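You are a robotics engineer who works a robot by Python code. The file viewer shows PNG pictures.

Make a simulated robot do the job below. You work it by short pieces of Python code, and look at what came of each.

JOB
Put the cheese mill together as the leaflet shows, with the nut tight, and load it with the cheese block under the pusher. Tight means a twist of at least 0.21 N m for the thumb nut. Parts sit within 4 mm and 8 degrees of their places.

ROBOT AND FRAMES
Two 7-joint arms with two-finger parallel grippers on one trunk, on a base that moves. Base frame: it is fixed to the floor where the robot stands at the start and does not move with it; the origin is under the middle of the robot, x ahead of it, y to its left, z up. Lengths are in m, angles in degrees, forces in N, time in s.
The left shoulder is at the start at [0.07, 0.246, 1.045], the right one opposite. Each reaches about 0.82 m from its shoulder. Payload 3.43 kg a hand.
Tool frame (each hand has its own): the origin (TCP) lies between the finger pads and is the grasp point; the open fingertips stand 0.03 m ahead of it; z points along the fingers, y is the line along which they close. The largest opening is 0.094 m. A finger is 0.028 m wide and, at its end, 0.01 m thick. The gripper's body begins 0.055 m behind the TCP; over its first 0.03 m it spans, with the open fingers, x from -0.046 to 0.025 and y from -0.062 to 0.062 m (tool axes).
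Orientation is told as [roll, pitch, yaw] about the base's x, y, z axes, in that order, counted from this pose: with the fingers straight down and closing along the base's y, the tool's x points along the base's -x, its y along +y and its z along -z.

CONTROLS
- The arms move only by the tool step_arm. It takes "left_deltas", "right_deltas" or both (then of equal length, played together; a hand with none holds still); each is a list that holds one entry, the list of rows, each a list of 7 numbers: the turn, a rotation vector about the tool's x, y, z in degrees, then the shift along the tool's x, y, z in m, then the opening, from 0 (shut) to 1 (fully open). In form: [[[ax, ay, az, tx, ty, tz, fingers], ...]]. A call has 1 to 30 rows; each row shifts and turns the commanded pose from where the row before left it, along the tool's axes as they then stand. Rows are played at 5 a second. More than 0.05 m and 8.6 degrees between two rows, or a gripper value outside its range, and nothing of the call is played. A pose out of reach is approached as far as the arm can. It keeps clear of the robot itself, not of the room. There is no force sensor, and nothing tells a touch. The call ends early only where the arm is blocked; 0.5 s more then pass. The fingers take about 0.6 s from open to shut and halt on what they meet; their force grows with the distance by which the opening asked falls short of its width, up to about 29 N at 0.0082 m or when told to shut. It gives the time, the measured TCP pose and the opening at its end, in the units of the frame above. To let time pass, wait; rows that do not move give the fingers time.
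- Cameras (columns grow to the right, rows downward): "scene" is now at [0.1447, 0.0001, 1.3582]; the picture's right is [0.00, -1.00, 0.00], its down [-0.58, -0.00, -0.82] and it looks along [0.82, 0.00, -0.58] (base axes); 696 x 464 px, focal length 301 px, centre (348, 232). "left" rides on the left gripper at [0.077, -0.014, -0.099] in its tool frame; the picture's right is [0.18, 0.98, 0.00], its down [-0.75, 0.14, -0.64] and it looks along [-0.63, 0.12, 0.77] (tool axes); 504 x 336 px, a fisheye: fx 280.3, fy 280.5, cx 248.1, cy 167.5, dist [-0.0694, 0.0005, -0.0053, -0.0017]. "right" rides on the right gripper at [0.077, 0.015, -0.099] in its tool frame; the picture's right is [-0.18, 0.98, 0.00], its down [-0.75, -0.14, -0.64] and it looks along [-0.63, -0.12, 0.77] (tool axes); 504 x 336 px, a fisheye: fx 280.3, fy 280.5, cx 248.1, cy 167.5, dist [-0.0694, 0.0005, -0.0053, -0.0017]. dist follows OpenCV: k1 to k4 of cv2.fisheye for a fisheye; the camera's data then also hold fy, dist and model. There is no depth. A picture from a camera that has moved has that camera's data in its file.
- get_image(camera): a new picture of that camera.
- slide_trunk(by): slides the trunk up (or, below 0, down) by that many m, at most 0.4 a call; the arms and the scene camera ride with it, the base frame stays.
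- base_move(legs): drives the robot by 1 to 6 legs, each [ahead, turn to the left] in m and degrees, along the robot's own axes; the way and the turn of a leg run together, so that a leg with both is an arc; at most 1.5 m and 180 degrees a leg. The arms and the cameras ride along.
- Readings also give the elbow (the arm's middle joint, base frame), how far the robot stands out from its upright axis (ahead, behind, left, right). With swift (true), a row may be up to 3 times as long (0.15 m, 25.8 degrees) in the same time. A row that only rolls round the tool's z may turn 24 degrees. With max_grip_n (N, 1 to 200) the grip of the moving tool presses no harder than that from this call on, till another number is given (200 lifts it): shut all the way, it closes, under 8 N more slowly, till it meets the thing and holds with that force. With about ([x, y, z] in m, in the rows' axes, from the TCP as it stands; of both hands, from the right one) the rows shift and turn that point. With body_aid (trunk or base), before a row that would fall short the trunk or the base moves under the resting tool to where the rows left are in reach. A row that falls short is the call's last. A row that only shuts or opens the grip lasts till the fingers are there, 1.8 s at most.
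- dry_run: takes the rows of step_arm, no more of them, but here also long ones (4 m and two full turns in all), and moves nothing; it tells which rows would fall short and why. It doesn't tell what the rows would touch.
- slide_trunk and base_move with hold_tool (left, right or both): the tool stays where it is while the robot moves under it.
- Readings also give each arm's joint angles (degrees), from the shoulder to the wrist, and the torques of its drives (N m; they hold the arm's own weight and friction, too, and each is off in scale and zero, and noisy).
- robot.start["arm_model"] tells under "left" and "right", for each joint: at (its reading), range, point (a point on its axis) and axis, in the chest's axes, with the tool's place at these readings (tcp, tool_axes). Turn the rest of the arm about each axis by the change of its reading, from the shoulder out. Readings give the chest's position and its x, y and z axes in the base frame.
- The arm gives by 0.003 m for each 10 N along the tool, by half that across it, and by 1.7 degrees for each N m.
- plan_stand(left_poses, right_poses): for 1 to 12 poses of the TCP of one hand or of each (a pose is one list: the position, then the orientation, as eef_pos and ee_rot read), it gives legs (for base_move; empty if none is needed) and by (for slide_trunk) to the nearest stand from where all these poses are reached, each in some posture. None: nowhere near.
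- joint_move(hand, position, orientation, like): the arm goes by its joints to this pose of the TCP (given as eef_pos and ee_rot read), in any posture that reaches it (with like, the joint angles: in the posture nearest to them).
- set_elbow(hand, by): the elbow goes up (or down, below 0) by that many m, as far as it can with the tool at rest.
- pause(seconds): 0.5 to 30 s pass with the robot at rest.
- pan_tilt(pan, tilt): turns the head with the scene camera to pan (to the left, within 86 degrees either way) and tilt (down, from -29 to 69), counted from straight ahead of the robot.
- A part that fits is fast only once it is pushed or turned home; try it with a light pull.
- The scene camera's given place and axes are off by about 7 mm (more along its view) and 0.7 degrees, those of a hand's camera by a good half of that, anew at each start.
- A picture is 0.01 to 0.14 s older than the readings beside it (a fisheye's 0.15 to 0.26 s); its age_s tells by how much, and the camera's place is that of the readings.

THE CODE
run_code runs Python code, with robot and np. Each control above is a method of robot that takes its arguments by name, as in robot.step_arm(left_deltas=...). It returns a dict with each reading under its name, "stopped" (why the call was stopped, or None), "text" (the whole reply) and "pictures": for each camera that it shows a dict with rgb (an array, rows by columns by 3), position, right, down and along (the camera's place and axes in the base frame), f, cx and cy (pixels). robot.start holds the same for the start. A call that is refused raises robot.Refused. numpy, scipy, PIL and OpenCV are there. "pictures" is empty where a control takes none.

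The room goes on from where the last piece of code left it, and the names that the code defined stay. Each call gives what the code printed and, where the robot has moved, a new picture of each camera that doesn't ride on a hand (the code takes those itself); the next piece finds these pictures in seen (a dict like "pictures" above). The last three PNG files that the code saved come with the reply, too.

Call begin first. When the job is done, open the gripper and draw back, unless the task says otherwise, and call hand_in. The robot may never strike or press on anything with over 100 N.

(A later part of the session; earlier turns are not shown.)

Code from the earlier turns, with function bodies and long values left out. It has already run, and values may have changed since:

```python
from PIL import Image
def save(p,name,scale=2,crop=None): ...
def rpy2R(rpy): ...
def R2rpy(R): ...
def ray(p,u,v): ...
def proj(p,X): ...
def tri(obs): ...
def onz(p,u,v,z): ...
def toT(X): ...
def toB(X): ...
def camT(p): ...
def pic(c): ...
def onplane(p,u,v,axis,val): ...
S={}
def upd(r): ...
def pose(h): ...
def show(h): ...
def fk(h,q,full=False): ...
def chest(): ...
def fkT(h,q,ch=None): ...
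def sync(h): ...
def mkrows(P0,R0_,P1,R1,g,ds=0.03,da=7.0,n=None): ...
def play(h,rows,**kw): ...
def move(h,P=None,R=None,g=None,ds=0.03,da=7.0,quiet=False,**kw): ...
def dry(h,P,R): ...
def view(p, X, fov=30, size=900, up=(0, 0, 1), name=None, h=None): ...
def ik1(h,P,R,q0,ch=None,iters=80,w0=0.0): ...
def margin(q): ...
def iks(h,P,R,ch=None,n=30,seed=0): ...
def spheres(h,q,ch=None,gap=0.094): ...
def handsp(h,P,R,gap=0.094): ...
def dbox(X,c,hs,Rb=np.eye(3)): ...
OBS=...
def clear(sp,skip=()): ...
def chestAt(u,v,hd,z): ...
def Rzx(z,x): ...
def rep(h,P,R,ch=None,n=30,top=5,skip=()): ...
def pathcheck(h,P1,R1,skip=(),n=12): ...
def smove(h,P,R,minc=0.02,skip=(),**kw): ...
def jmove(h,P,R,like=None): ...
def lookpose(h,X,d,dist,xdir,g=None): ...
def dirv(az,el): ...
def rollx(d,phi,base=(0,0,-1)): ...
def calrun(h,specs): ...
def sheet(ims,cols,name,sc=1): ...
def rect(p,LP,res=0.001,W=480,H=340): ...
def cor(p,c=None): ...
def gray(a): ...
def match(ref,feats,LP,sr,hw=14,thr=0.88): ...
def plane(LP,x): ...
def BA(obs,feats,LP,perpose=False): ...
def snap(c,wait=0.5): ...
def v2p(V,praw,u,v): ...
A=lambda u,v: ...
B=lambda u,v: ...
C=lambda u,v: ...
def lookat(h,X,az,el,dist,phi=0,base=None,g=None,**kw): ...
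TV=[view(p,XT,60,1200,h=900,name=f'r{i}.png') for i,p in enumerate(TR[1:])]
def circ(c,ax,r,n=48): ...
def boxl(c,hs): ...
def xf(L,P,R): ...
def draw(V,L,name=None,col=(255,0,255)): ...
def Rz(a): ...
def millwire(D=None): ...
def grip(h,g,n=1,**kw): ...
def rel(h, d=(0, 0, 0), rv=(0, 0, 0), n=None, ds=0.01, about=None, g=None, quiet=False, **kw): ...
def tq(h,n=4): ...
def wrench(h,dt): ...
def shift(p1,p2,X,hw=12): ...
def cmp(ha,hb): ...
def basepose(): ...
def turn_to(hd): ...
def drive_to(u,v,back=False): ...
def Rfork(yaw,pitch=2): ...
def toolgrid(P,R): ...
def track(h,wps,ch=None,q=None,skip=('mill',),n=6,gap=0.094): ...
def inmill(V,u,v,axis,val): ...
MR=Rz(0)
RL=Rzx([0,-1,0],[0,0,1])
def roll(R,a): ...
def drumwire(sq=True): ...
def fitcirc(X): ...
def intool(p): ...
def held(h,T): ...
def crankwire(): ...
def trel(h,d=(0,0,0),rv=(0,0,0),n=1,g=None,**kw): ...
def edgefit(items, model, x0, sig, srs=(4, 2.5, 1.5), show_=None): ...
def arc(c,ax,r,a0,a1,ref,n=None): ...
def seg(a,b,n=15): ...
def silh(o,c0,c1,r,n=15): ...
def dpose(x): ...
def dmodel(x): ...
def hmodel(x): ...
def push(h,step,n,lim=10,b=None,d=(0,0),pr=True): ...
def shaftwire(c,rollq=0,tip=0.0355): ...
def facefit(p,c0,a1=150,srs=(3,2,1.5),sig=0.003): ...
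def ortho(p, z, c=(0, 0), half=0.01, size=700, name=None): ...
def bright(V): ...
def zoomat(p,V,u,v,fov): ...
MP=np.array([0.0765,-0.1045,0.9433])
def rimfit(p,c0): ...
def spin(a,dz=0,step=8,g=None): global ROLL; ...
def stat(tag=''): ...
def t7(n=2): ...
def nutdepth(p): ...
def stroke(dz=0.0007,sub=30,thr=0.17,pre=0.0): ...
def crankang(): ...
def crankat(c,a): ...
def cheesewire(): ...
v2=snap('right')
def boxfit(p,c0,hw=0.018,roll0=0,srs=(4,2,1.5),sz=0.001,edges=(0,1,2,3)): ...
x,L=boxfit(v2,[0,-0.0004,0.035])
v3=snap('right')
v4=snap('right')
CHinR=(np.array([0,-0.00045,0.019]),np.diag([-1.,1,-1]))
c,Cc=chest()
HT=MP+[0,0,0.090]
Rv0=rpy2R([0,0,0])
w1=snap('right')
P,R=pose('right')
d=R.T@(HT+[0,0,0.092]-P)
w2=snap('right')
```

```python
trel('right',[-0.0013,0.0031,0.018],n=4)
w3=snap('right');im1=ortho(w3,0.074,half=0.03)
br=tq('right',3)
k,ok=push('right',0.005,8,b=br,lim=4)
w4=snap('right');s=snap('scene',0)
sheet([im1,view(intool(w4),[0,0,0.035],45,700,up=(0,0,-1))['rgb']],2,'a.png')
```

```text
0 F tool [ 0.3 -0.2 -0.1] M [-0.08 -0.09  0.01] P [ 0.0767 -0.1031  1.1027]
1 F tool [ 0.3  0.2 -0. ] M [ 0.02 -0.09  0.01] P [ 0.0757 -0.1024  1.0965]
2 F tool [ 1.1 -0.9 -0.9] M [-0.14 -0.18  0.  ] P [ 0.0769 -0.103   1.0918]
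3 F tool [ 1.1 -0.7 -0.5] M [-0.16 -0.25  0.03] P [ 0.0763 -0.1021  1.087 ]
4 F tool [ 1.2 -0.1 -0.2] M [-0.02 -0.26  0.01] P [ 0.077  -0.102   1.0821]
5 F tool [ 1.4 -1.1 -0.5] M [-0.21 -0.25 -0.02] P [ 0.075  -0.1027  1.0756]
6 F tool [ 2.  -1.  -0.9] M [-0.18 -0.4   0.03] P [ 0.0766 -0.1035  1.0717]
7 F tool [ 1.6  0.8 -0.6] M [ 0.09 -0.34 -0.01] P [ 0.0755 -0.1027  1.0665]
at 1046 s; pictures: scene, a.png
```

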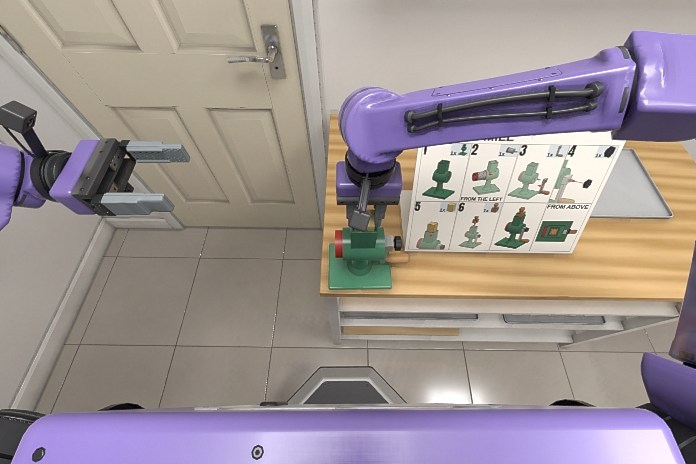

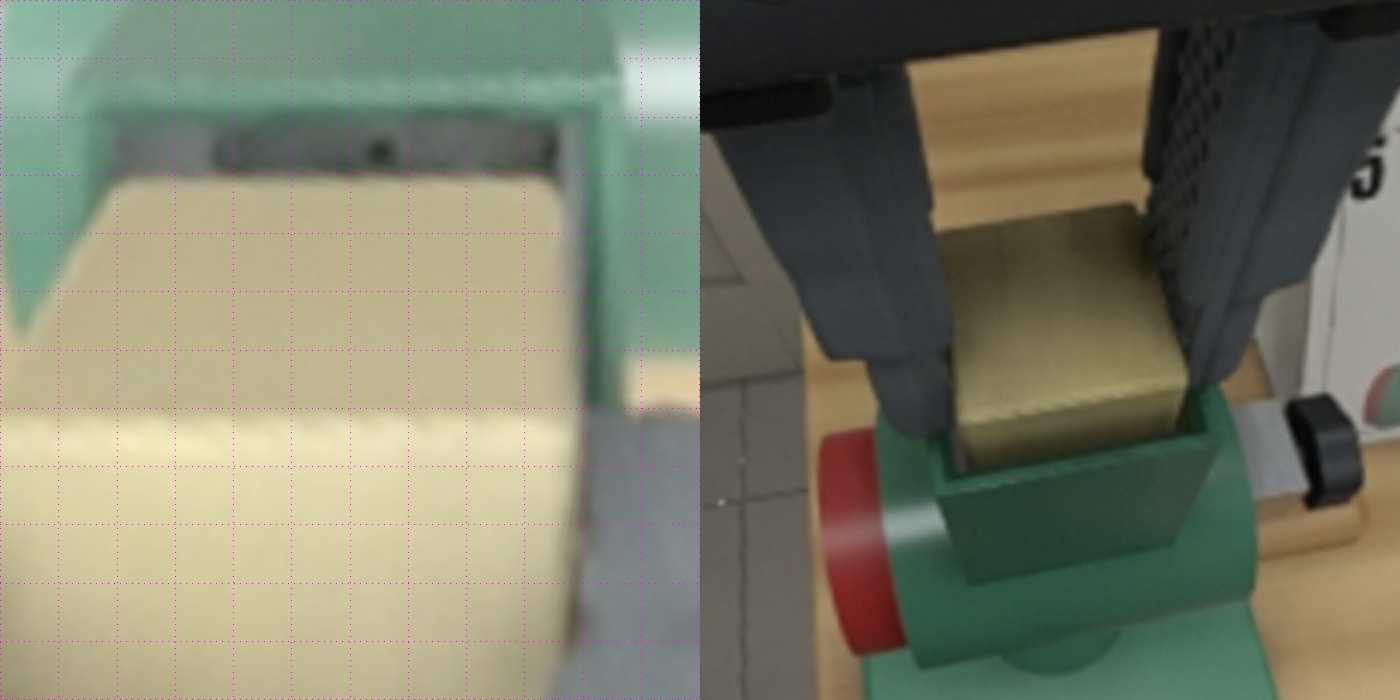

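```python
grip('right',0.48,n=4)
upd(robot.pause(seconds=0.5))
trel('right',[0,0,-0.04],n=4,g=0.8)
w5=snap('right')
trel('right',[-0.03,0,-0.01],n=3)
w6=snap('right')
sheet([view(w5,HT,35,700,up=(1,0,0))['rgb'],view(w6,HT,35,700,up=(1,0,0))['rgb']],2,'a.png')
view(w5,MP+[0,-0.06,0],18,800,up=(1,0,0),name='b.png');
```

```text
right gap 0.0457
at 1051 s; pictures: scene, a.png, b.png
```

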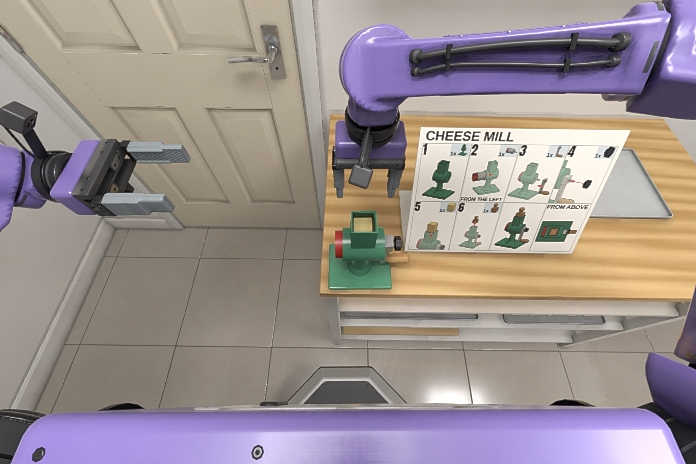

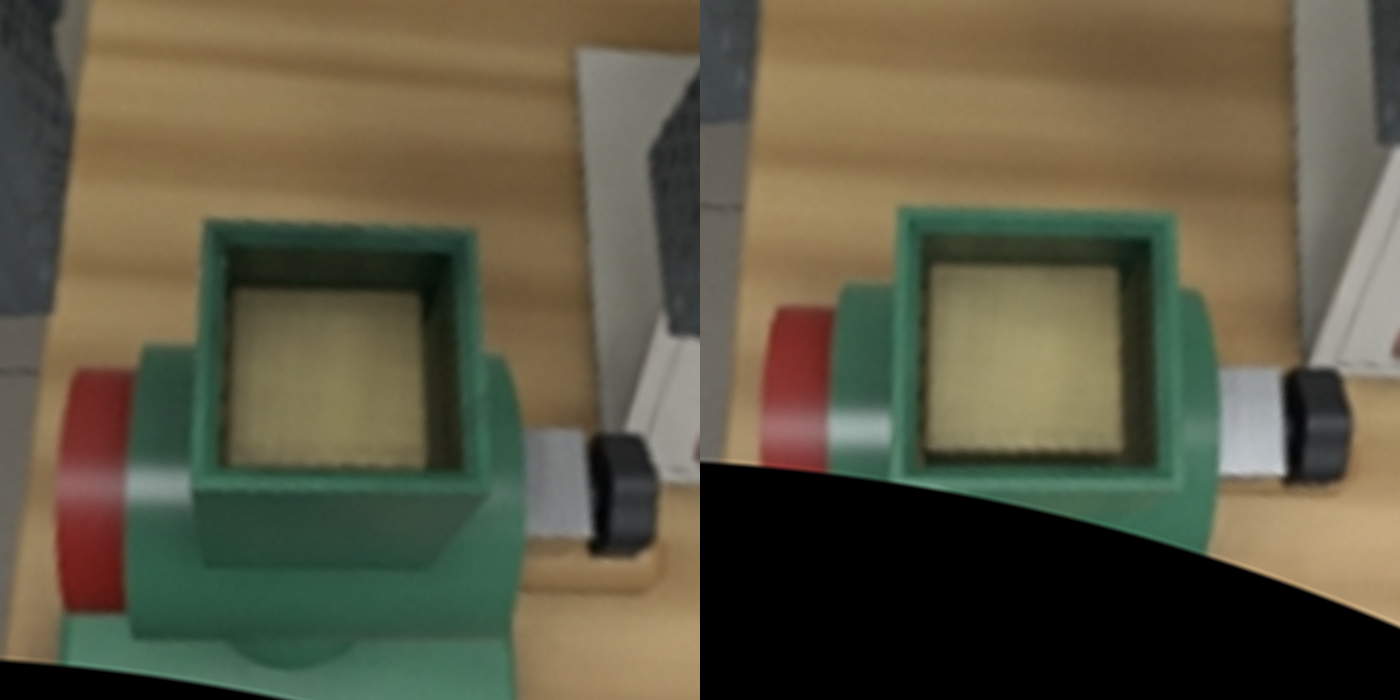

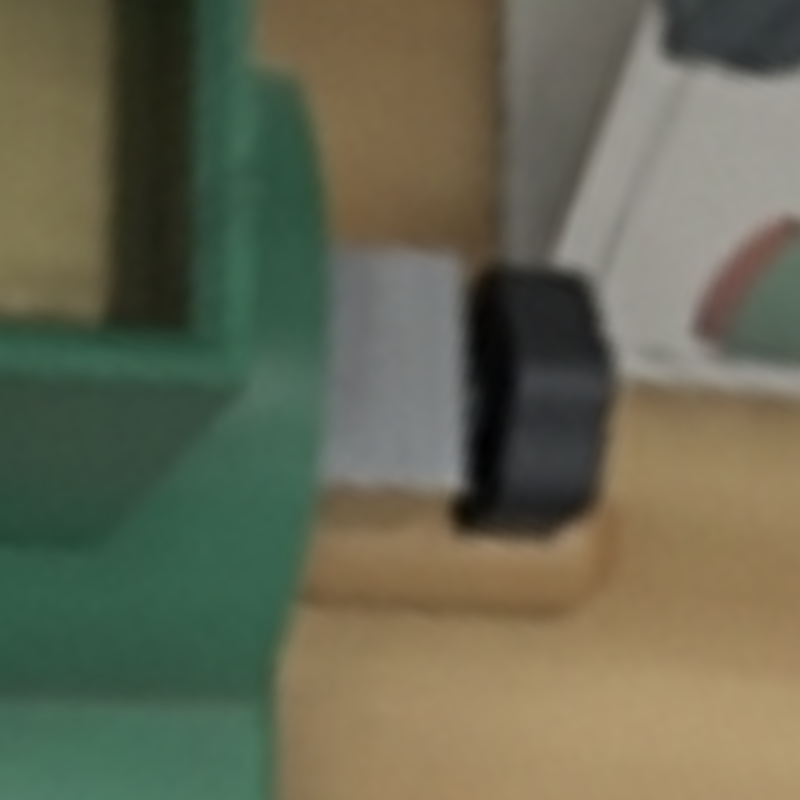

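```python
c,Cc=chest()
smove('right',c+Cc@[0.42,-0.18,-0.07],Rv0)
upd(robot.base_move(legs=[[-0.34,0]]))
drive_to(-0.68,-0.74);drive_to(-0.305,-0.59);print(basepose(),chest()[0])
upd(robot.pan_tilt(pan=-35,tilt=45))
PP=np.array([0.4235,-0.7235,0.858])
smove('right',[0.25,-0.78,1.16],rpy2R([0,0,10]))
smove('right',[0.36,-0.76,1.05],rpy2R([0,-10,5]))
p1_=snap('right')
smove('right',PP+[0,0,0.10],Rv0)
p2_=snap('right');s=snap('scene',0)
Vp=[view(p1_,PP,22,700),view(p2_,PP,35,700)]
sheet([v_['rgb'] for v_ in Vp],2,'a.png')
```

```text
path {'leaf': 0.136, 'table': 0.274, 'wall': 0.468, 'shelf': 0.202, 'mill': 0.054, 'door': 0.486, 'strut': 0.174, 'crank': 0.134} margin 26 [ 134.   51.   62.  118.  -30. -103.   91.]
right at [ 0.0757 -0.2508  1.1764] err [-0.0001 -0.0009 -0.0021] [ 0.1 -0.1  0.1] gap 0.0756 q [134.1, 50.8, 62.4, 117.9, -30.6, -103.2, 91.5]
base [ -0.673  -0.745 -89.3  ]
base [-0.308 -0.586 23.   ]
(np.float64(-0.307583121449917), np.float64(-0.5861325049842618), 23.0) [-0.3112 -0.5886  1.2475]
path {'leaf': 0.068, 'table': 0.311, 'wall': 0.32, 'shelf': 0.05, 'mill': 0.42, 'door': 0.787, 'strut': 0.139, 'crank': 0.385} margin 26 [ 140.   79.   53.  109.  -36. -122.   84.]
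right at [ 0.2491 -0.778   1.1592] err [-0.0009  0.002  -0.0008] [ 0.  -0.1  0.1] gap 0.0756 q [142.7, 78.7, 49.3, 109.4, -36.3, -120.8, 82.6]
path {'leaf': 0.073, 'table': 0.2, 'wall': 0.231, 'shelf': 0.037, 'mill': 0.592, 'door': 0.833, 'strut': 0.154, 'crank': 0.546} margin 29 [121.  66.  49.  92. -61. -83.  65.]
right at [ 0.3611 -0.7623  1.0491] err [ 0.0011 -0.0023 -0.0009] [0.1 0.  0.2] gap 0.0756 q [119.4, 66.3, 50.9, 92.0, -61.3, -83.4, 64.5]
path {'leaf': 0.063, 'table': 0.109, 'wall': 0.146, 'shelf': 0.073, 'mill': 0.574, 'door': 0.779, 'strut': 0.129, 'crank': 0.526} margin 52 [ 96.  42.  55.  54. -43. -81.  53.]
right at [ 0.4237 -0.7222  0.9606] err [0.0002 0.0013 0.0026] [ 0.2  0.1 -0.3] gap 0.0756 q [96.7, 41.7, 54.9, 53.7, -43.0, -81.6, 52.9]
at 1080 s; pictures: scene, a.png
```

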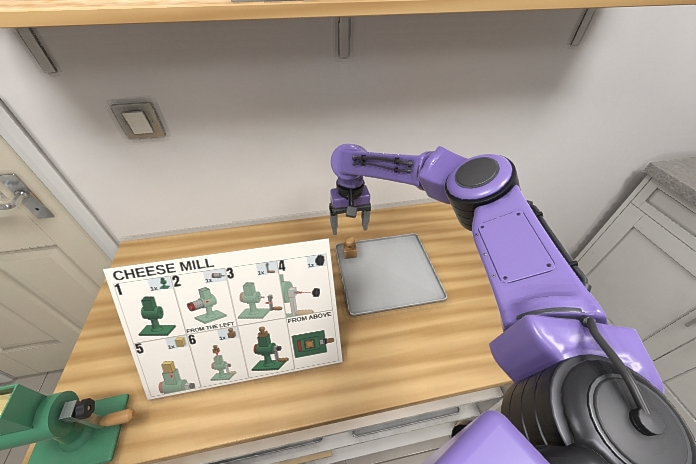

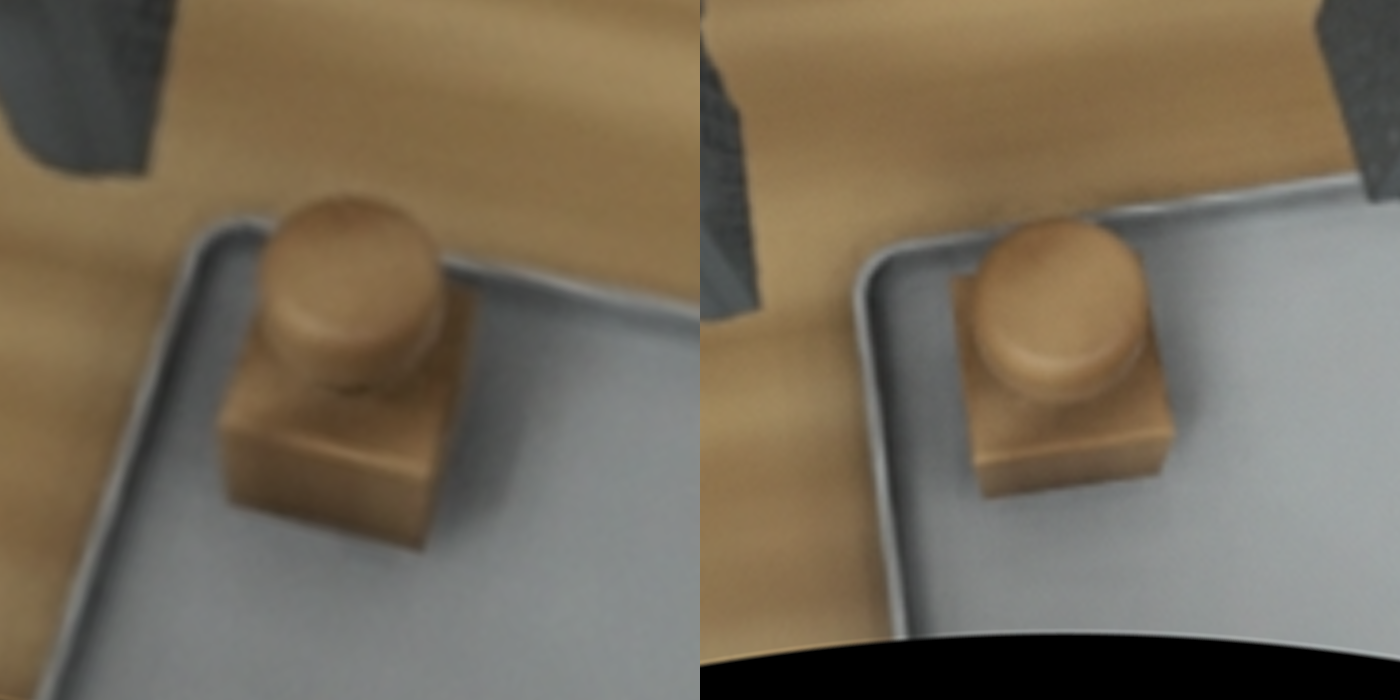

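```python
a,b=Vp;b0_=TV[1]
FRt=tri([(a,431,476),(b,475,433),(b0_,503,205)]);FLt=tri([(a,220,432),(b,275,463),(b0_,430,196)]);BRt=tri([(a,478,293),(b,441,252),(b0_,561,174)])
print(FRt,FLt,BRt,'knob',tri([(a,352,265),(b,362,290),(b0_,489,110)]))
zt=np.mean([FRt[0][2],FLt[0][2],BRt[0][2]])
cs=[onz(b,*a_,zt) for a_ in[(475,433),(275,463),(251,277),(441,252)]];print(cs)
PP=np.mean(cs,0);e=cs[1]-cs[0]+cs[2]-cs[3];pa=np.degrees(np.arctan2(-e[0],e[1]));print(PP,pa,np.linalg.norm(e)/2)
def pusherwire(): return boxl([0,0,-(zt-0.822)/2],[0.018,0.018,(zt-0.822)/2])+[circ([0,0,0.029],[0,0,1],0.0135)]
move('right',PP+[0,0,0.065],rpy2R([0,0,pa]),g=0.62,ds=0.015)
p3_=snap('right')
sheet([draw(view(p3_,PP,40,700),xf(pusherwire(),PP,Rz(pa)))['rgb'],ortho(p3_,0.065,half=0.025)],2,'a.png')
```

```text
(array([ 0.4015, -0.7427,  0.8647]), [0.0017, 0.0007, 0.0022]) (array([ 0.4058, -0.7053,  0.8536]), [0.0009, 0.0003, 0.0008]) (array([ 0.4405, -0.7445,  0.8573]), [0.0014, 0.0007, 0.0008]) knob (array([ 0.423 , -0.725 ,  0.8883]), [0.0011, 0.0004, 0.0008])
[array([ 0.4028, -0.7431,  0.8585]), array([ 0.4043, -0.7057,  0.8585]), array([ 0.4418, -0.7074,  0.8585]), array([ 0.4399, -0.7449,  0.8585])]
[ 0.4222 -0.7253  0.8585] -2.605296567343903 0.03749218805372417
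right at [ 0.4218 -0.7261  0.9222] err [-0.0004 -0.0008 -0.0013] [-0.2  0.2 -0.2] gap 0.0604 q [90.5, 40.3, 57.4, 50.3, -45.7, -78.2, 53.3]
at 1082 s; pictures: scene, a.png
```

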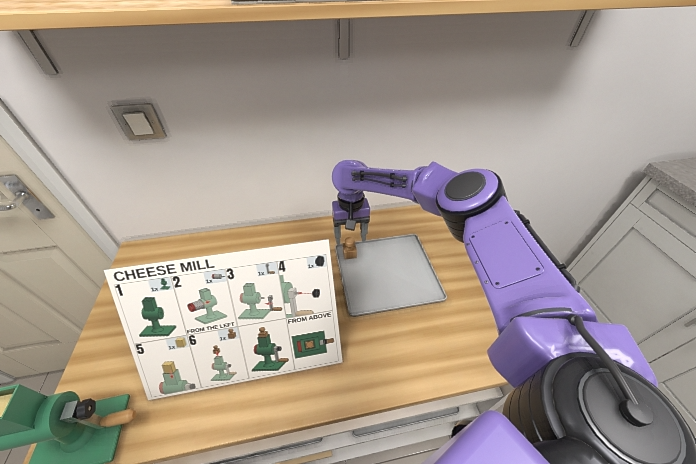

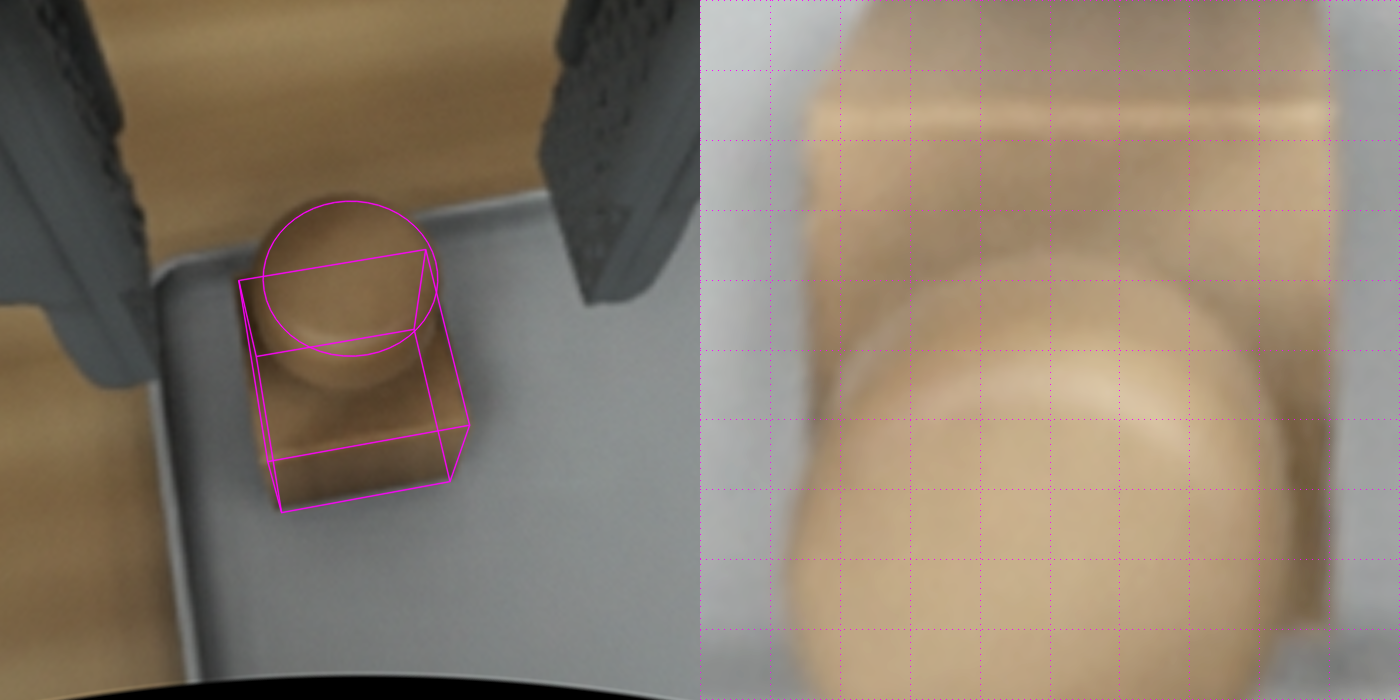

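```python
trel('right',[-0.0008,0.002,0.045],n=5)
p4_=snap('right')
PinR=(np.array([0,-0.00045,0.019]),np.diag([-1.,1,-1]))
grip('right',0.0,max_grip_n=15)
upd(robot.pause(seconds=0.5));print(S['right_finger_gap'])
rel('right',[0,0,0.02],ds=0.007);rel('right',[-0.01,-0.02,0.06],ds=0.02)
p5_=snap('right')
sheet([draw(view(intool(p_),[0,0,0.025],45,700,up=(0,0,-1)),xf(pusherwire(),*PinR))['rgb'] for p_ in(p4_,p5_)],2,'a.png')
assert 0.034<S['right_finger_gap']<0.04
smove('right',[0.35,-0.79,1.06],Rv0,ds=0.02)
smove('right',[0.25,-0.79,1.18],rpy2R([0,0,10]),ds=0.02,da=5)
c,Cc=chest()
smove('right',c+Cc@[0.42,-0.18,-0.065],Cc@Rv0,ds=0.02,da=5)
upd(robot.base_move(legs=[[-0.42,0]]))
drive_to(-0.68,-0.07);turn_to(0);drive_to(-0.345,-0.07);turn_to(0)
upd(robot.pan_tilt(pan=0,tilt=60));print(basepose(),chest()[0])
MP=np.array([0.0765,-0.1030,0.9433]);HT=MP+[0,0,0.090]
smove('right',HT+[-0.0,0,0.085],Rv0,ds=0.02)
w7=snap('right')
sheet([draw(view(intool(w7),[0,0,0.04],45,700,up=(0,0,-1)),xf(pusherwire(),*PinR))['rgb'],ortho(w7,0.085,half=0.03)],2,'b.png')
```

```text
right gap 0.0367
0.0367
right moved [-0.7687 -1.5196 19.8   ] mm; at [ 0.424  -0.7247  0.897 ] gap 0.0367
right moved [-11.5695 -19.8783  59.2   ] mm; at [ 0.4124 -0.7446  0.9562] gap 0.0367
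path {'leaf': 0.075, 'table': 0.116, 'wall': 0.162, 'shelf': 0.05, 'mill': 0.588, 'door': 0.807, 'strut': 0.147, 'crank': 0.539} margin 48 [122.  66.  50.  86. -47. -97.  67.]
right at [ 0.3497 -0.7902  1.0594] err [-0.0003 -0.0002 -0.0006] [ 0.2 -0.  -0. ] gap 0.0367 q [121.7, 65.6, 50.0, 85.6, -47.1, -96.6, 67.0]
path {'leaf': 0.107, 'table': 0.22, 'wall': 0.229, 'shelf': 0.018, 'mill': 0.618, 'door': 0.866, 'strut': 0.199, 'crank': 0.581} margin 25 [ 145.   79.   51.  108.  -31. -127.   85.]
Traceback (most recent call last):
  File "code112", line 12, in <module>
    smove('right',[0.25,-0.79,1.18],rpy2R([0,0,10]),ds=0.02,da=5)
    ~~~~~^^^^^^^^^^^^^^^^^^^^^^^^^^^^^^^^^^^^^^^^^^^^^^^^^^^^^^^^
  File "code13", line 17, in smove
    if c is None or c<minc: raise Exception('path not clear')
                            ^^^^^^^^^^^^^^^^^^^^^^^^^^^^^^^^^
Exception: path not clear
at 1091 s; pictures: scene, a.png
```

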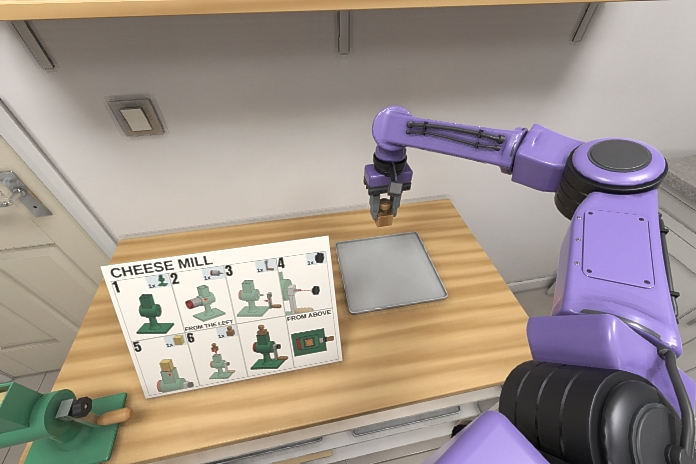

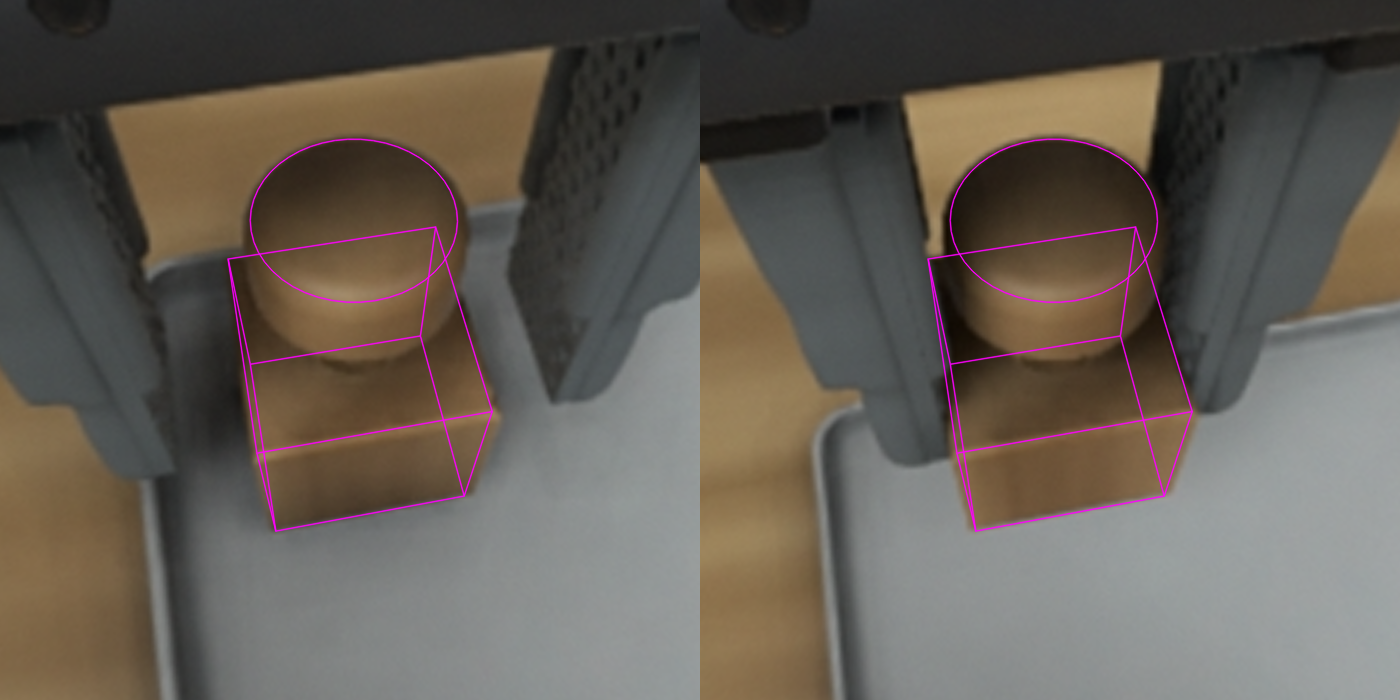

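```python
import inspect
print(OBS)
show('right');show('left');print(basepose(),chest())
```

```text
{'leaf': (array([ 0.188, -0.425,  0.957]), array([0.004, 0.22 , 0.162]), array([[ 0.866,  0.   ,  0.5  ],
       [ 0.   ,  1.   ,  0.   ],
       [-0.5  ,  0.   ,  0.866]])), 'table': (array([ 0.32 , -0.565,  0.419]), array([0.31, 0.55, 0.4 ]), array([[1., 0., 0.],
       [0., 1., 0.],
       [0., 0., 1.]])), 'wall': (array([ 1.13, -0.5 ,  1.  ]), array([0.5, 3. , 2. ]), array([[1., 0., 0.],
       [0., 1., 0.],
       [0., 0., 1.]])), 'shelf': (array([ 0.5 , -0.7 ,  1.42]), array([0.14, 0.7 , 0.06]), array([[1., 0., 0.],
       [0., 1., 0.],
       [0., 0., 1.]])), 'mill': (array([ 0.078 , -0.104 ,  0.9283]), array([0.04 , 0.047, 0.11 ]), array([[1., 0., 0.],
       [0., 1., 0.],
       [0., 0., 1.]])), 'door': (array([0.6 , 0.2 , 1.02]), array([0.02, 0.09, 0.03]), array([[1., 0., 0.],
       [0., 1., 0.],
       [0., 0., 1.]])), 'strut': (array([ 0.26, -0.43,  0.92]), array([0.035, 0.135, 0.1  ]), array([[1., 0., 0.],
       [0., 1., 0.],
       [0., 0., 1.]])), 'crank': (array([ 0.078 , -0.186 ,  0.9033]), array([0.015, 0.04 , 0.055]), array([[1., 0., 0.],
       [0., 1., 0.],
       [0., 0., 1.]]))}
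right P [ 0.3497 -0.7902  1.0594] rpy [ 0.2  0.  -0. ] gap 0.0367 q [121.7, 65.6, 50.0, 85.6, -47.1, -96.6, 67.0] elb [ 0.0704 -0.9694  1.2977]
left P [-0.0442 -0.192   1.1842] rpy [-57.8  89.9  55.4] gap 0.0746 q [152.4, 100.6, 23.5, 113.9, 13.8, -83.8, 113.8] elb [-0.4499 -0.0703  1.1962]
(np.float64(-0.3076695489301124), np.float64(-0.5860822029895988), 23.0) (array([-0.3097, -0.589 ,  1.2414]), array([[ 0.9184, -0.3957,  0.0003],
       [ 0.3957,  0.9184,  0.0001],
       [-0.0003,  0.    ,  1.    ]]))
at 1091 s; pictures: none, as the robot has not moved
```

```python
smove('right',[0.24,-0.79,1.08],Rv0,ds=0.02)
smove('right',[0.20,-0.78,1.17],Rv0,ds=0.02)
c,Cc=chest()
smove('right',c+Cc@np.array([0.42,-0.18,-0.065]),Cc@Rv0,ds=0.02)
p=snap('right');Image.fromarray(p['rgb']).save('a.png')
```

```text
path {'leaf': 0.091, 'table': 0.212, 'wall': 0.229, 'shelf': 0.051, 'mill': 0.596, 'door': 0.865, 'strut': 0.195, 'crank': 0.552} margin 29 [ 135.   85.   48.  115.  -49. -111.   88.]
right at [ 0.2401 -0.7898  1.0812] err [0.0001 0.0002 0.0012] [ 0.1 -0.1  0.1] gap 0.0367 q [137.1, 85.2, 46.2, 114.4, -49.1, -111.5, 87.5]
path {'leaf': 0.097, 'table': 0.239, 'wall': 0.334, 'shelf': 0.086, 'mill': 0.596, 'door': 0.897, 'strut': 0.198, 'crank': 0.553} margin 23 [ 147.   86.   52.  119.  -29. -132.  106.]
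right at [ 0.2007 -0.7807  1.1714] err [ 0.0007 -0.0007  0.0014] [-0.2 -0.1 -0.1] gap 0.0367 q [148.2, 85.5, 51.0, 119.5, -28.6, -132.4, 106.1]
path {'leaf': 0.096, 'table': 0.323, 'wall': 0.374, 'shelf': 0.104, 'mill': 0.42, 'door': 0.778, 'strut': 0.146, 'crank': 0.386} margin 23 [ 135.   50.   62.  117.  -29. -104.   91.]
right at [ 0.1462 -0.5872  1.1741] err [-0.0011  0.0009 -0.0022] [-0.   0.1 -0.1] gap 0.0367 q [133.1, 51.0, 64.2, 117.4, -29.7, -105.0, 92.6]
at 1097 s; pictures: scene, a.png
```

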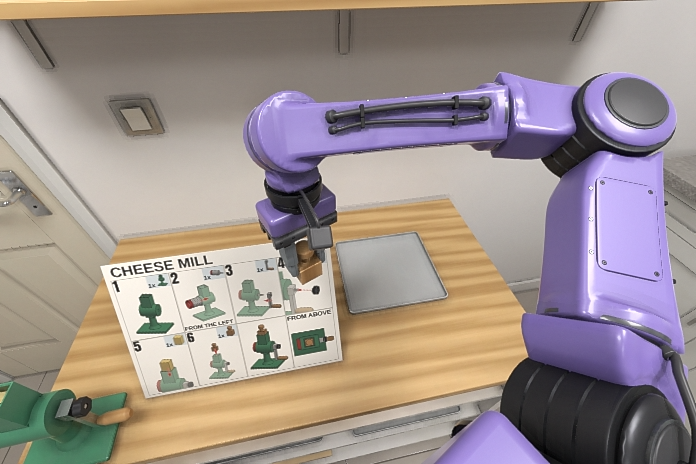

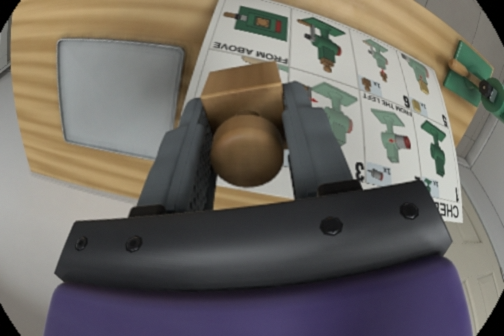

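```python
upd(robot.base_move(legs=[[-0.42,0]]));print(basepose())
drive_to(-0.68,-0.07);turn_to(0);print(basepose())
upd(robot.pan_tilt(pan=0,tilt=55))
show('right');show('left');print(chest())
```

```text
(np.float64(-0.6944888354722791), np.float64(-0.7568868854752062), 23.400000000000006)
base [-0.68 -0.07 88.4 ]
(np.float64(-0.6815083654143839), np.float64(-0.07218502524911026), 0.0)
right P [-0.26   -0.2518  1.1747] rpy [0.  0.1 0.2] gap 0.0367 q [133.3, 50.8, 64.0, 117.3, -29.6, -104.7, 92.5] elb [-0.4515 -0.5296  1.3687]
left P [-0.2806  0.1845  1.1847] rpy [-51.9  89.9  38.3] gap 0.0746 q [152.2, 100.5, 23.8, 114.0, 13.9, -83.7, 113.9] elb [-0.6059  0.457   1.1906]
(array([-0.6796, -0.0746,  1.2394]), array([[ 1.    , -0.0029,  0.0002],
       [ 0.0029,  1.    , -0.    ],
       [-0.0002,  0.    ,  1.    ]]))
at 1113 s; pictures: scene
```

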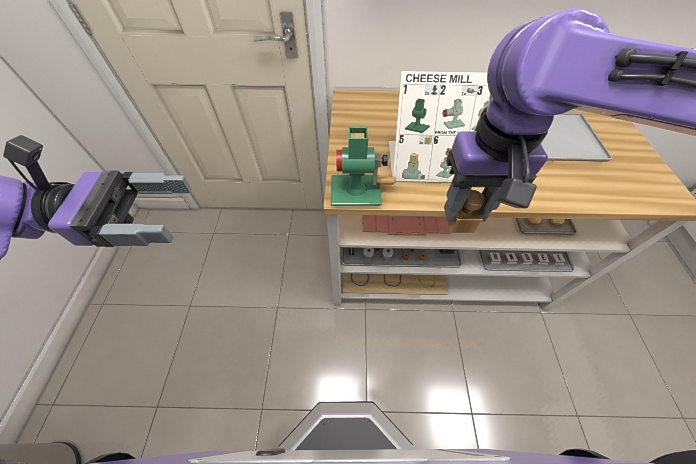

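```python
drive_to(-0.345,-0.07);turn_to(0);upd(robot.pan_tilt(pan=0,tilt=60))
print(MP)
HT=np.array([0.0762,-0.1027,1.0333])
smove('right',HT+[0,0,0.11],Rv0,ds=0.02)
smove('right',HT+[0,0,0.070],Rv0,ds=0.01,minc=0.005)
p=snap('right');pP1=p
dep=pose('right')[0][2]-1.0333;print(dep)
Image.fromarray(np.hstack([ortho(p,dep,half=0.035),ortho(p,0.0545,half=0.035)])).save('a.png');Image.fromarray(p['rgb']).save('b.png')
```

```text
base [-0.34  -0.074  0.1  ]
[ 0.0765 -0.1045  0.9433]
path {'leaf': 0.17, 'table': 0.294, 'wall': 0.494, 'shelf': 0.225, 'mill': 0.075, 'door': 0.511, 'strut': 0.189, 'crank': 0.156} margin 27 [126.  24.  69. 106. -32. -92. 101.]
right at [ 0.0784 -0.1033  1.141 ] err [ 0.0022 -0.0006 -0.0023] [0.1 0.1 0.1] gap 0.0367 q [125.8, 23.7, 68.6, 106.2, -32.2, -92.0, 100.1]
path {'leaf': 0.161, 'table': 0.254, 'wall': 0.491, 'shelf': 0.223, 'mill': 0.035, 'door': 0.5, 'strut': 0.221, 'crank': 0.116} margin 36 [122.  23.  67. 108. -38. -87. 100.]
right at [ 0.0751 -0.1034  1.1054] err [-0.0011 -0.0007  0.0021] [0.1 0.1 0.1] gap 0.0367 q [122.7, 23.4, 66.6, 108.3, -38.0, -87.1, 100.2]
0.07189999999999985
at 1121 s; pictures: scene, a.png, b.png
```

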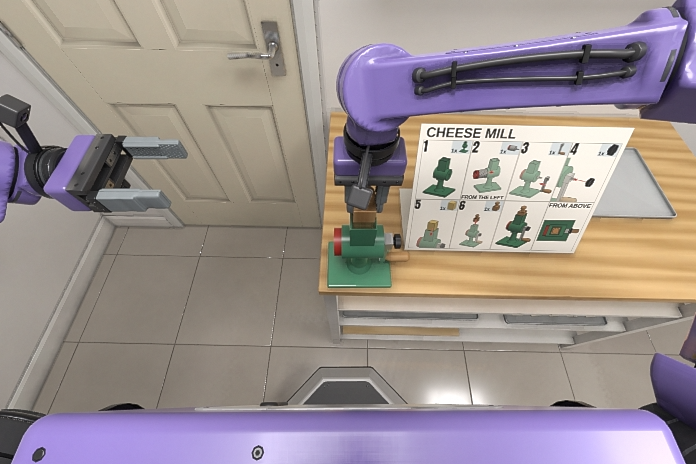

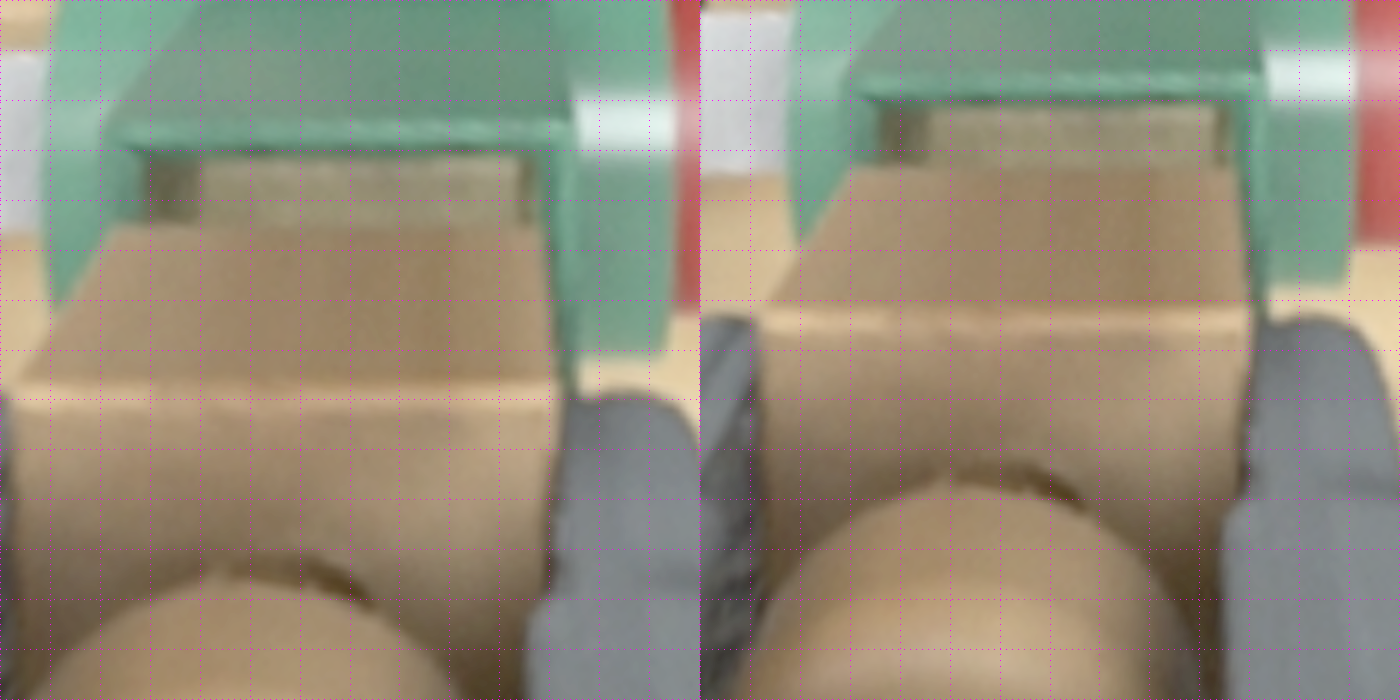

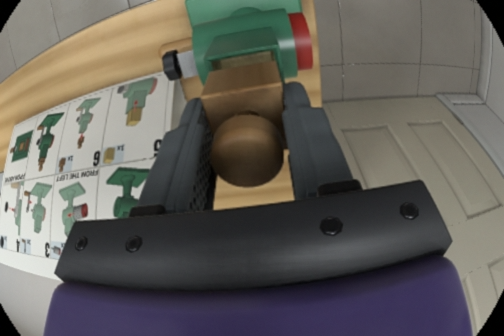

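```python
b0=tq('right',2)
push('right',0.004,3,lim=10,b=b0)
p=snap('right');pP2=p
dep=pose('right')[0][2]-1.0333;print(dep)
Image.fromarray(np.hstack([ortho(p,dep,half=0.028),ortho(p,0.019,half=0.028)])).save('a.png')
```

```text
0 F tool [ 0.3 -1.   0.7] M [-0.12 -0.01  0.01] P [ 0.076  -0.1024  1.1016]
1 F tool [-1.   1.9  1.4] M [ 0.25  0.08 -0.01] P [ 0.076  -0.1037  1.0974]
2 F tool [ 0.5 -0.6  0.3] M [-0.13 -0.09 -0.02] P [ 0.0748 -0.1028  1.0939]
0.0605
at 1126 s; pictures: scene, a.png
```

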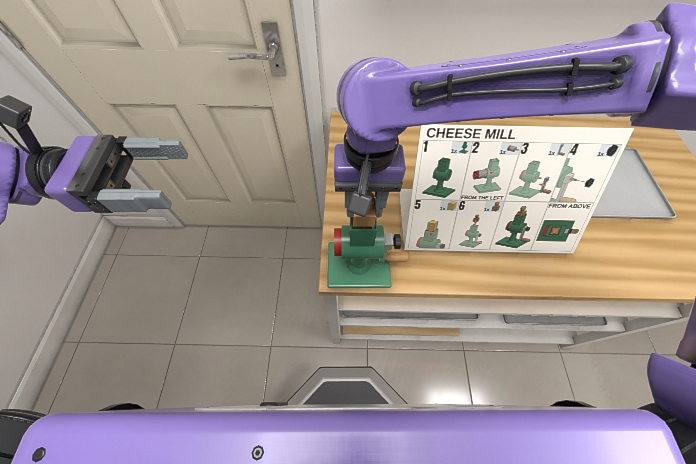

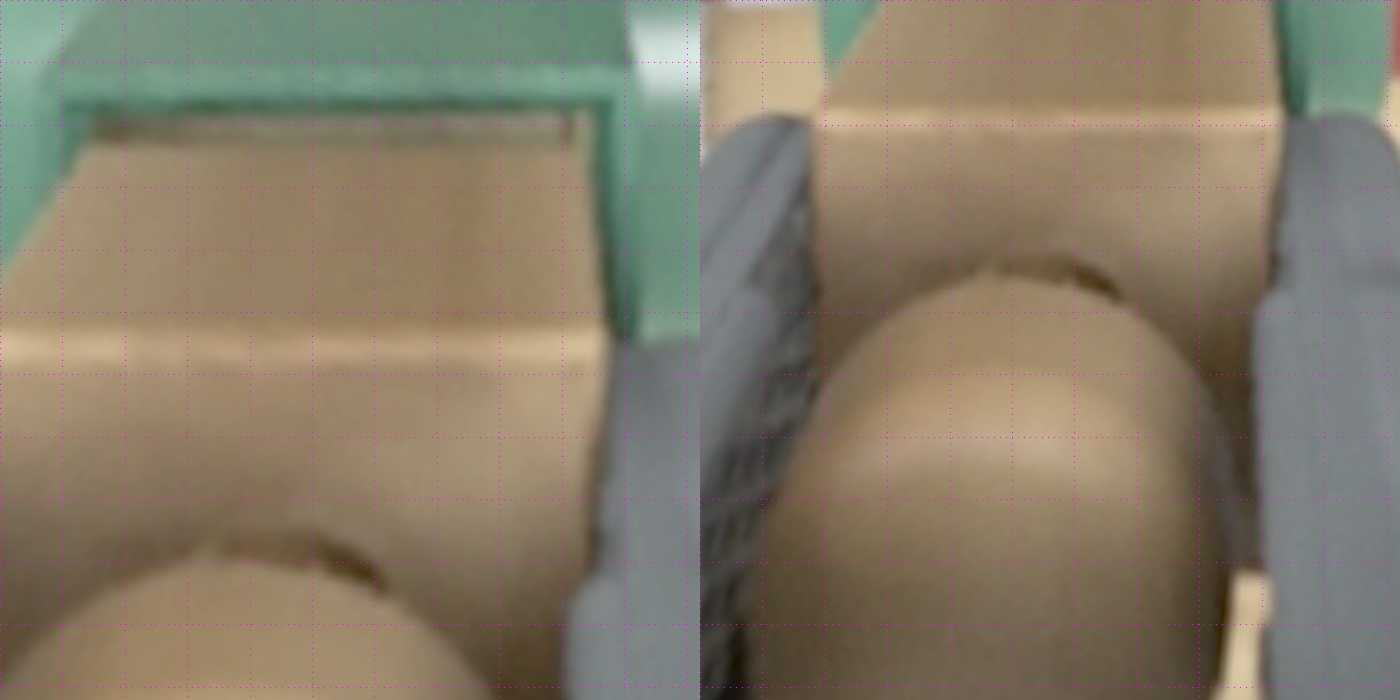

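```python
trel('right',[-0.0008,-0.0005,0])
b0=tq('right',3)
k,ok=push('right',0.002,7,lim=7,b=b0)
p=snap('right');pP3=p
dep=pose('right')[0][2]-1.0333;print(dep,k,ok)
Image.fromarray(np.hstack([ortho(p,dep,half=0.028),ortho(p,0.019,half=0.028)])).save('a.png')
```

```text
0 F tool [ 0.1 -0.4  0.1] M [-0.07 -0.    0.01] P [ 0.0759 -0.104   1.0908]
1 F tool [ 0.1 -0.6 -0.2] M [-0.12 -0.01 -0.  ] P [ 0.0765 -0.1036  1.0891]
2 F tool [ 0.7 -0.2 -0.1] M [-0.01 -0.13  0.03] P [ 0.0778 -0.103   1.087 ]
3 F tool [-0.1  0.5 -0.3] M [ 0.1  -0.01  0.02] P [ 0.0764 -0.1025  1.0863]
4 F tool [0.3 0.5 0.8] M [ 0.11 -0.09  0.01] P [ 0.077  -0.1027  1.0833]
5 F tool [-0.4  1.3  0.7] M [0.19 0.06 0.  ] P [ 0.0757 -0.1019  1.0804]
6 F tool [ 1.  -0.2 -0.3] M [ 0.01 -0.2   0.05] P [ 0.0766 -0.1032  1.0792]
0.04589999999999983 7 True
at 1136 s; pictures: scene, a.png
```

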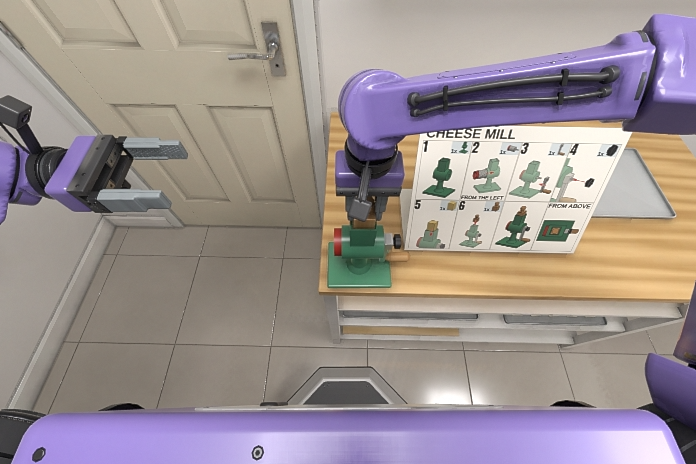

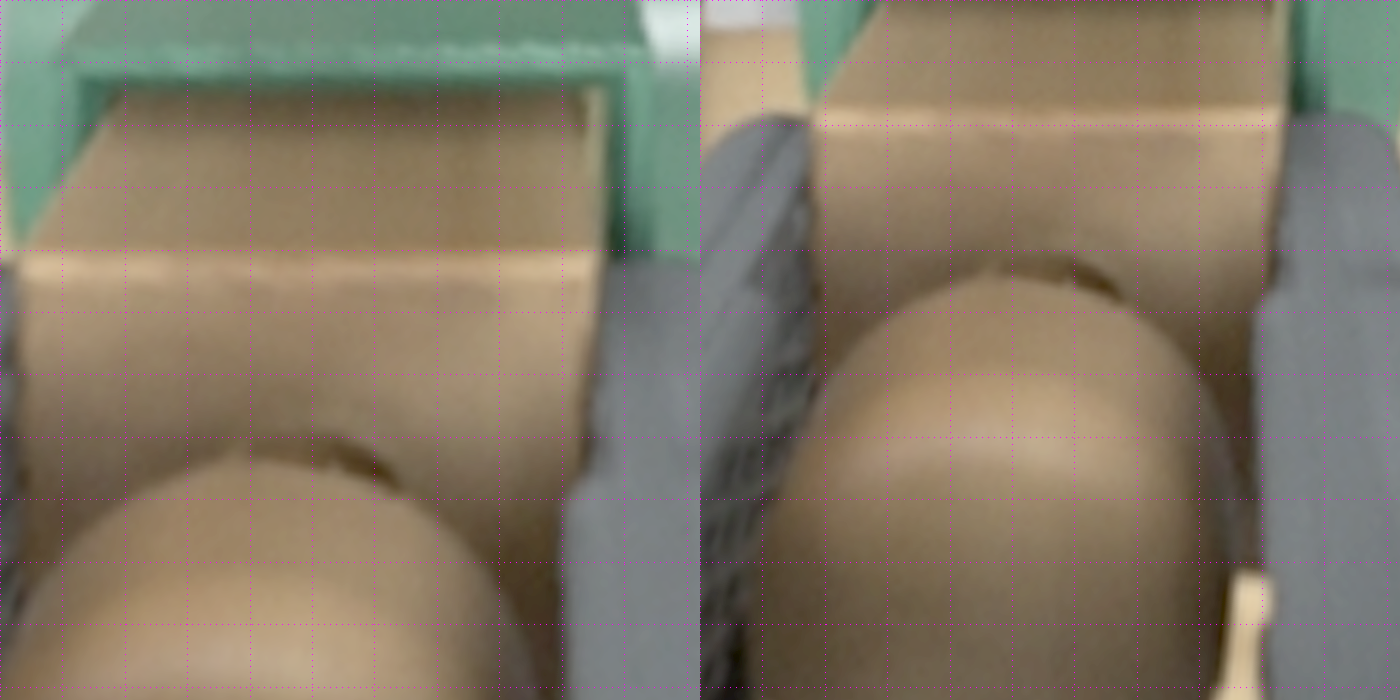

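```python
k,ok=push('right',0.0015,8,lim=4,b=b0)
p=snap('right');pP4=p
dep=pose('right')[0][2]-1.0333;print(dep,k,ok)
Image.fromarray(np.hstack([ortho(p,dep,half=0.028),ortho(p,0.019,half=0.028)])).save('a.png')
```

```text
0 F tool [ 0.8 -0.3 -0.2] M [-0.03 -0.13  0.01] P [ 0.0763 -0.1032  1.077 ]
1 F tool [ 0.1 -0.3 -0.5] M [ 0.01 -0.02  0.01] P [ 0.0757 -0.1027  1.0767]
2 F tool [ 0.9 -0.4  0.5] M [-0.04 -0.16  0.04] P [ 0.0769 -0.1018  1.0749]
3 F tool [ 0.3 -0.1  0.1] M [ 0.   -0.06  0.01] P [ 0.0768 -0.1036  1.0727]
4 F tool [0.6 0.1 3.1] M [-0.09 -0.36  0.04] P [ 0.0753 -0.1024  1.0733]
5 F tool [-0.3 -0.9  4.9] M [ 0.  -0.1 -0. ] P [ 0.0756 -0.1028  1.0732]
limit
0.039899999999999824 6 False
at 1142 s; pictures: scene, a.png
```

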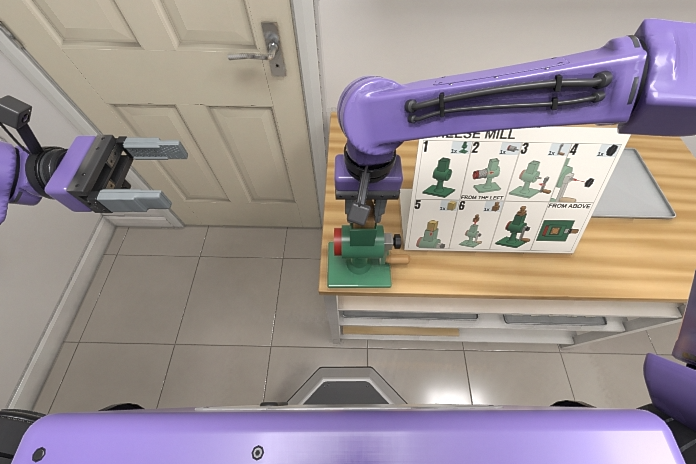

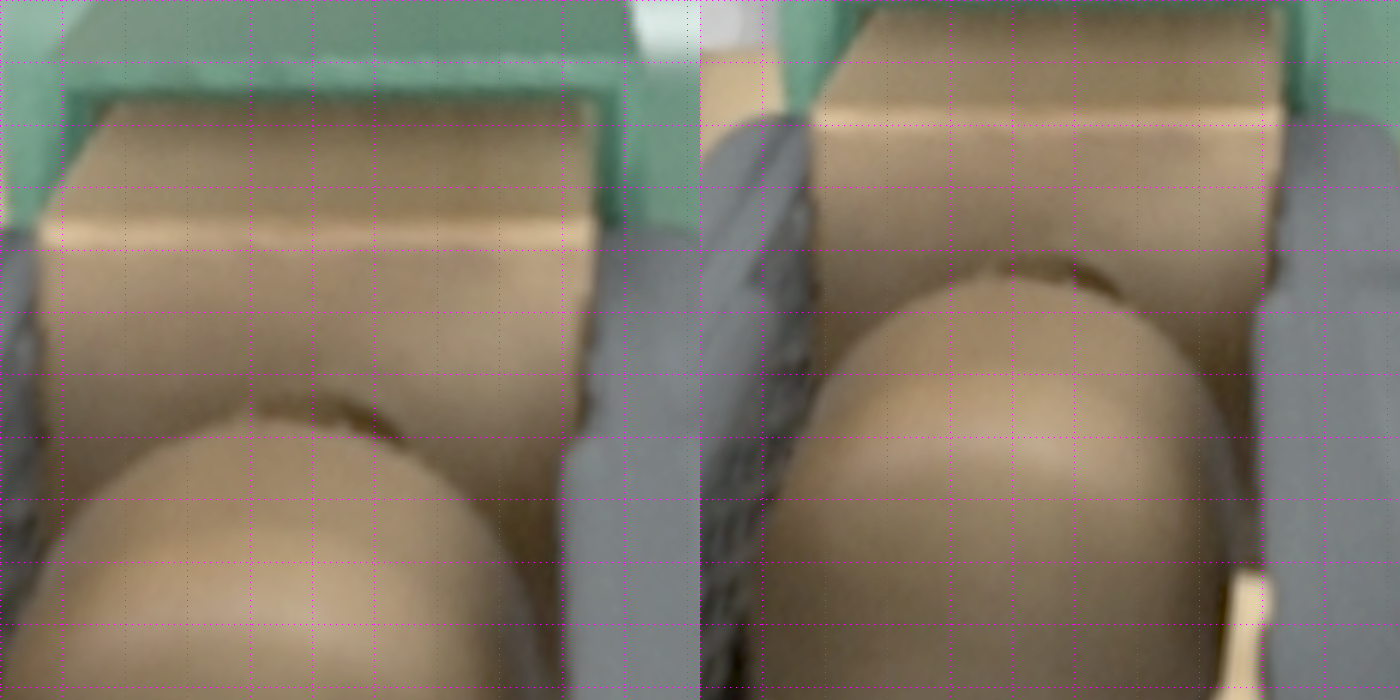

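```python
trel('right',[0,0,-0.001])
grip('right',0.5,n=3);grip('right',0.75,n=3)
p=snap('right');pP5=p
move('right',pose('right')[0]+[0,0,0.09],Rv0,ds=0.015)
p=snap('right');pP6=p
Image.fromarray(np.hstack([pP5['rgb'],pP6['rgb']])).resize((2016,672),Image.LANCZOS).save('a.png')
s=snap('scene');view(s,[0.076,-0.12,0.96],fov=36,size=900,name='b.png')
```

```text
right gap 0.0469
right gap 0.0709
right at [ 0.0762 -0.1028  1.1617] err [0.0002 0.0003 0.0007] [-0.1 -0.3 -0. ] gap 0.0709 q [128.2, 23.6, 69.0, 105.5, -29.3, -93.7, 100.1]
at 1148 s; pictures: scene, b.png
```

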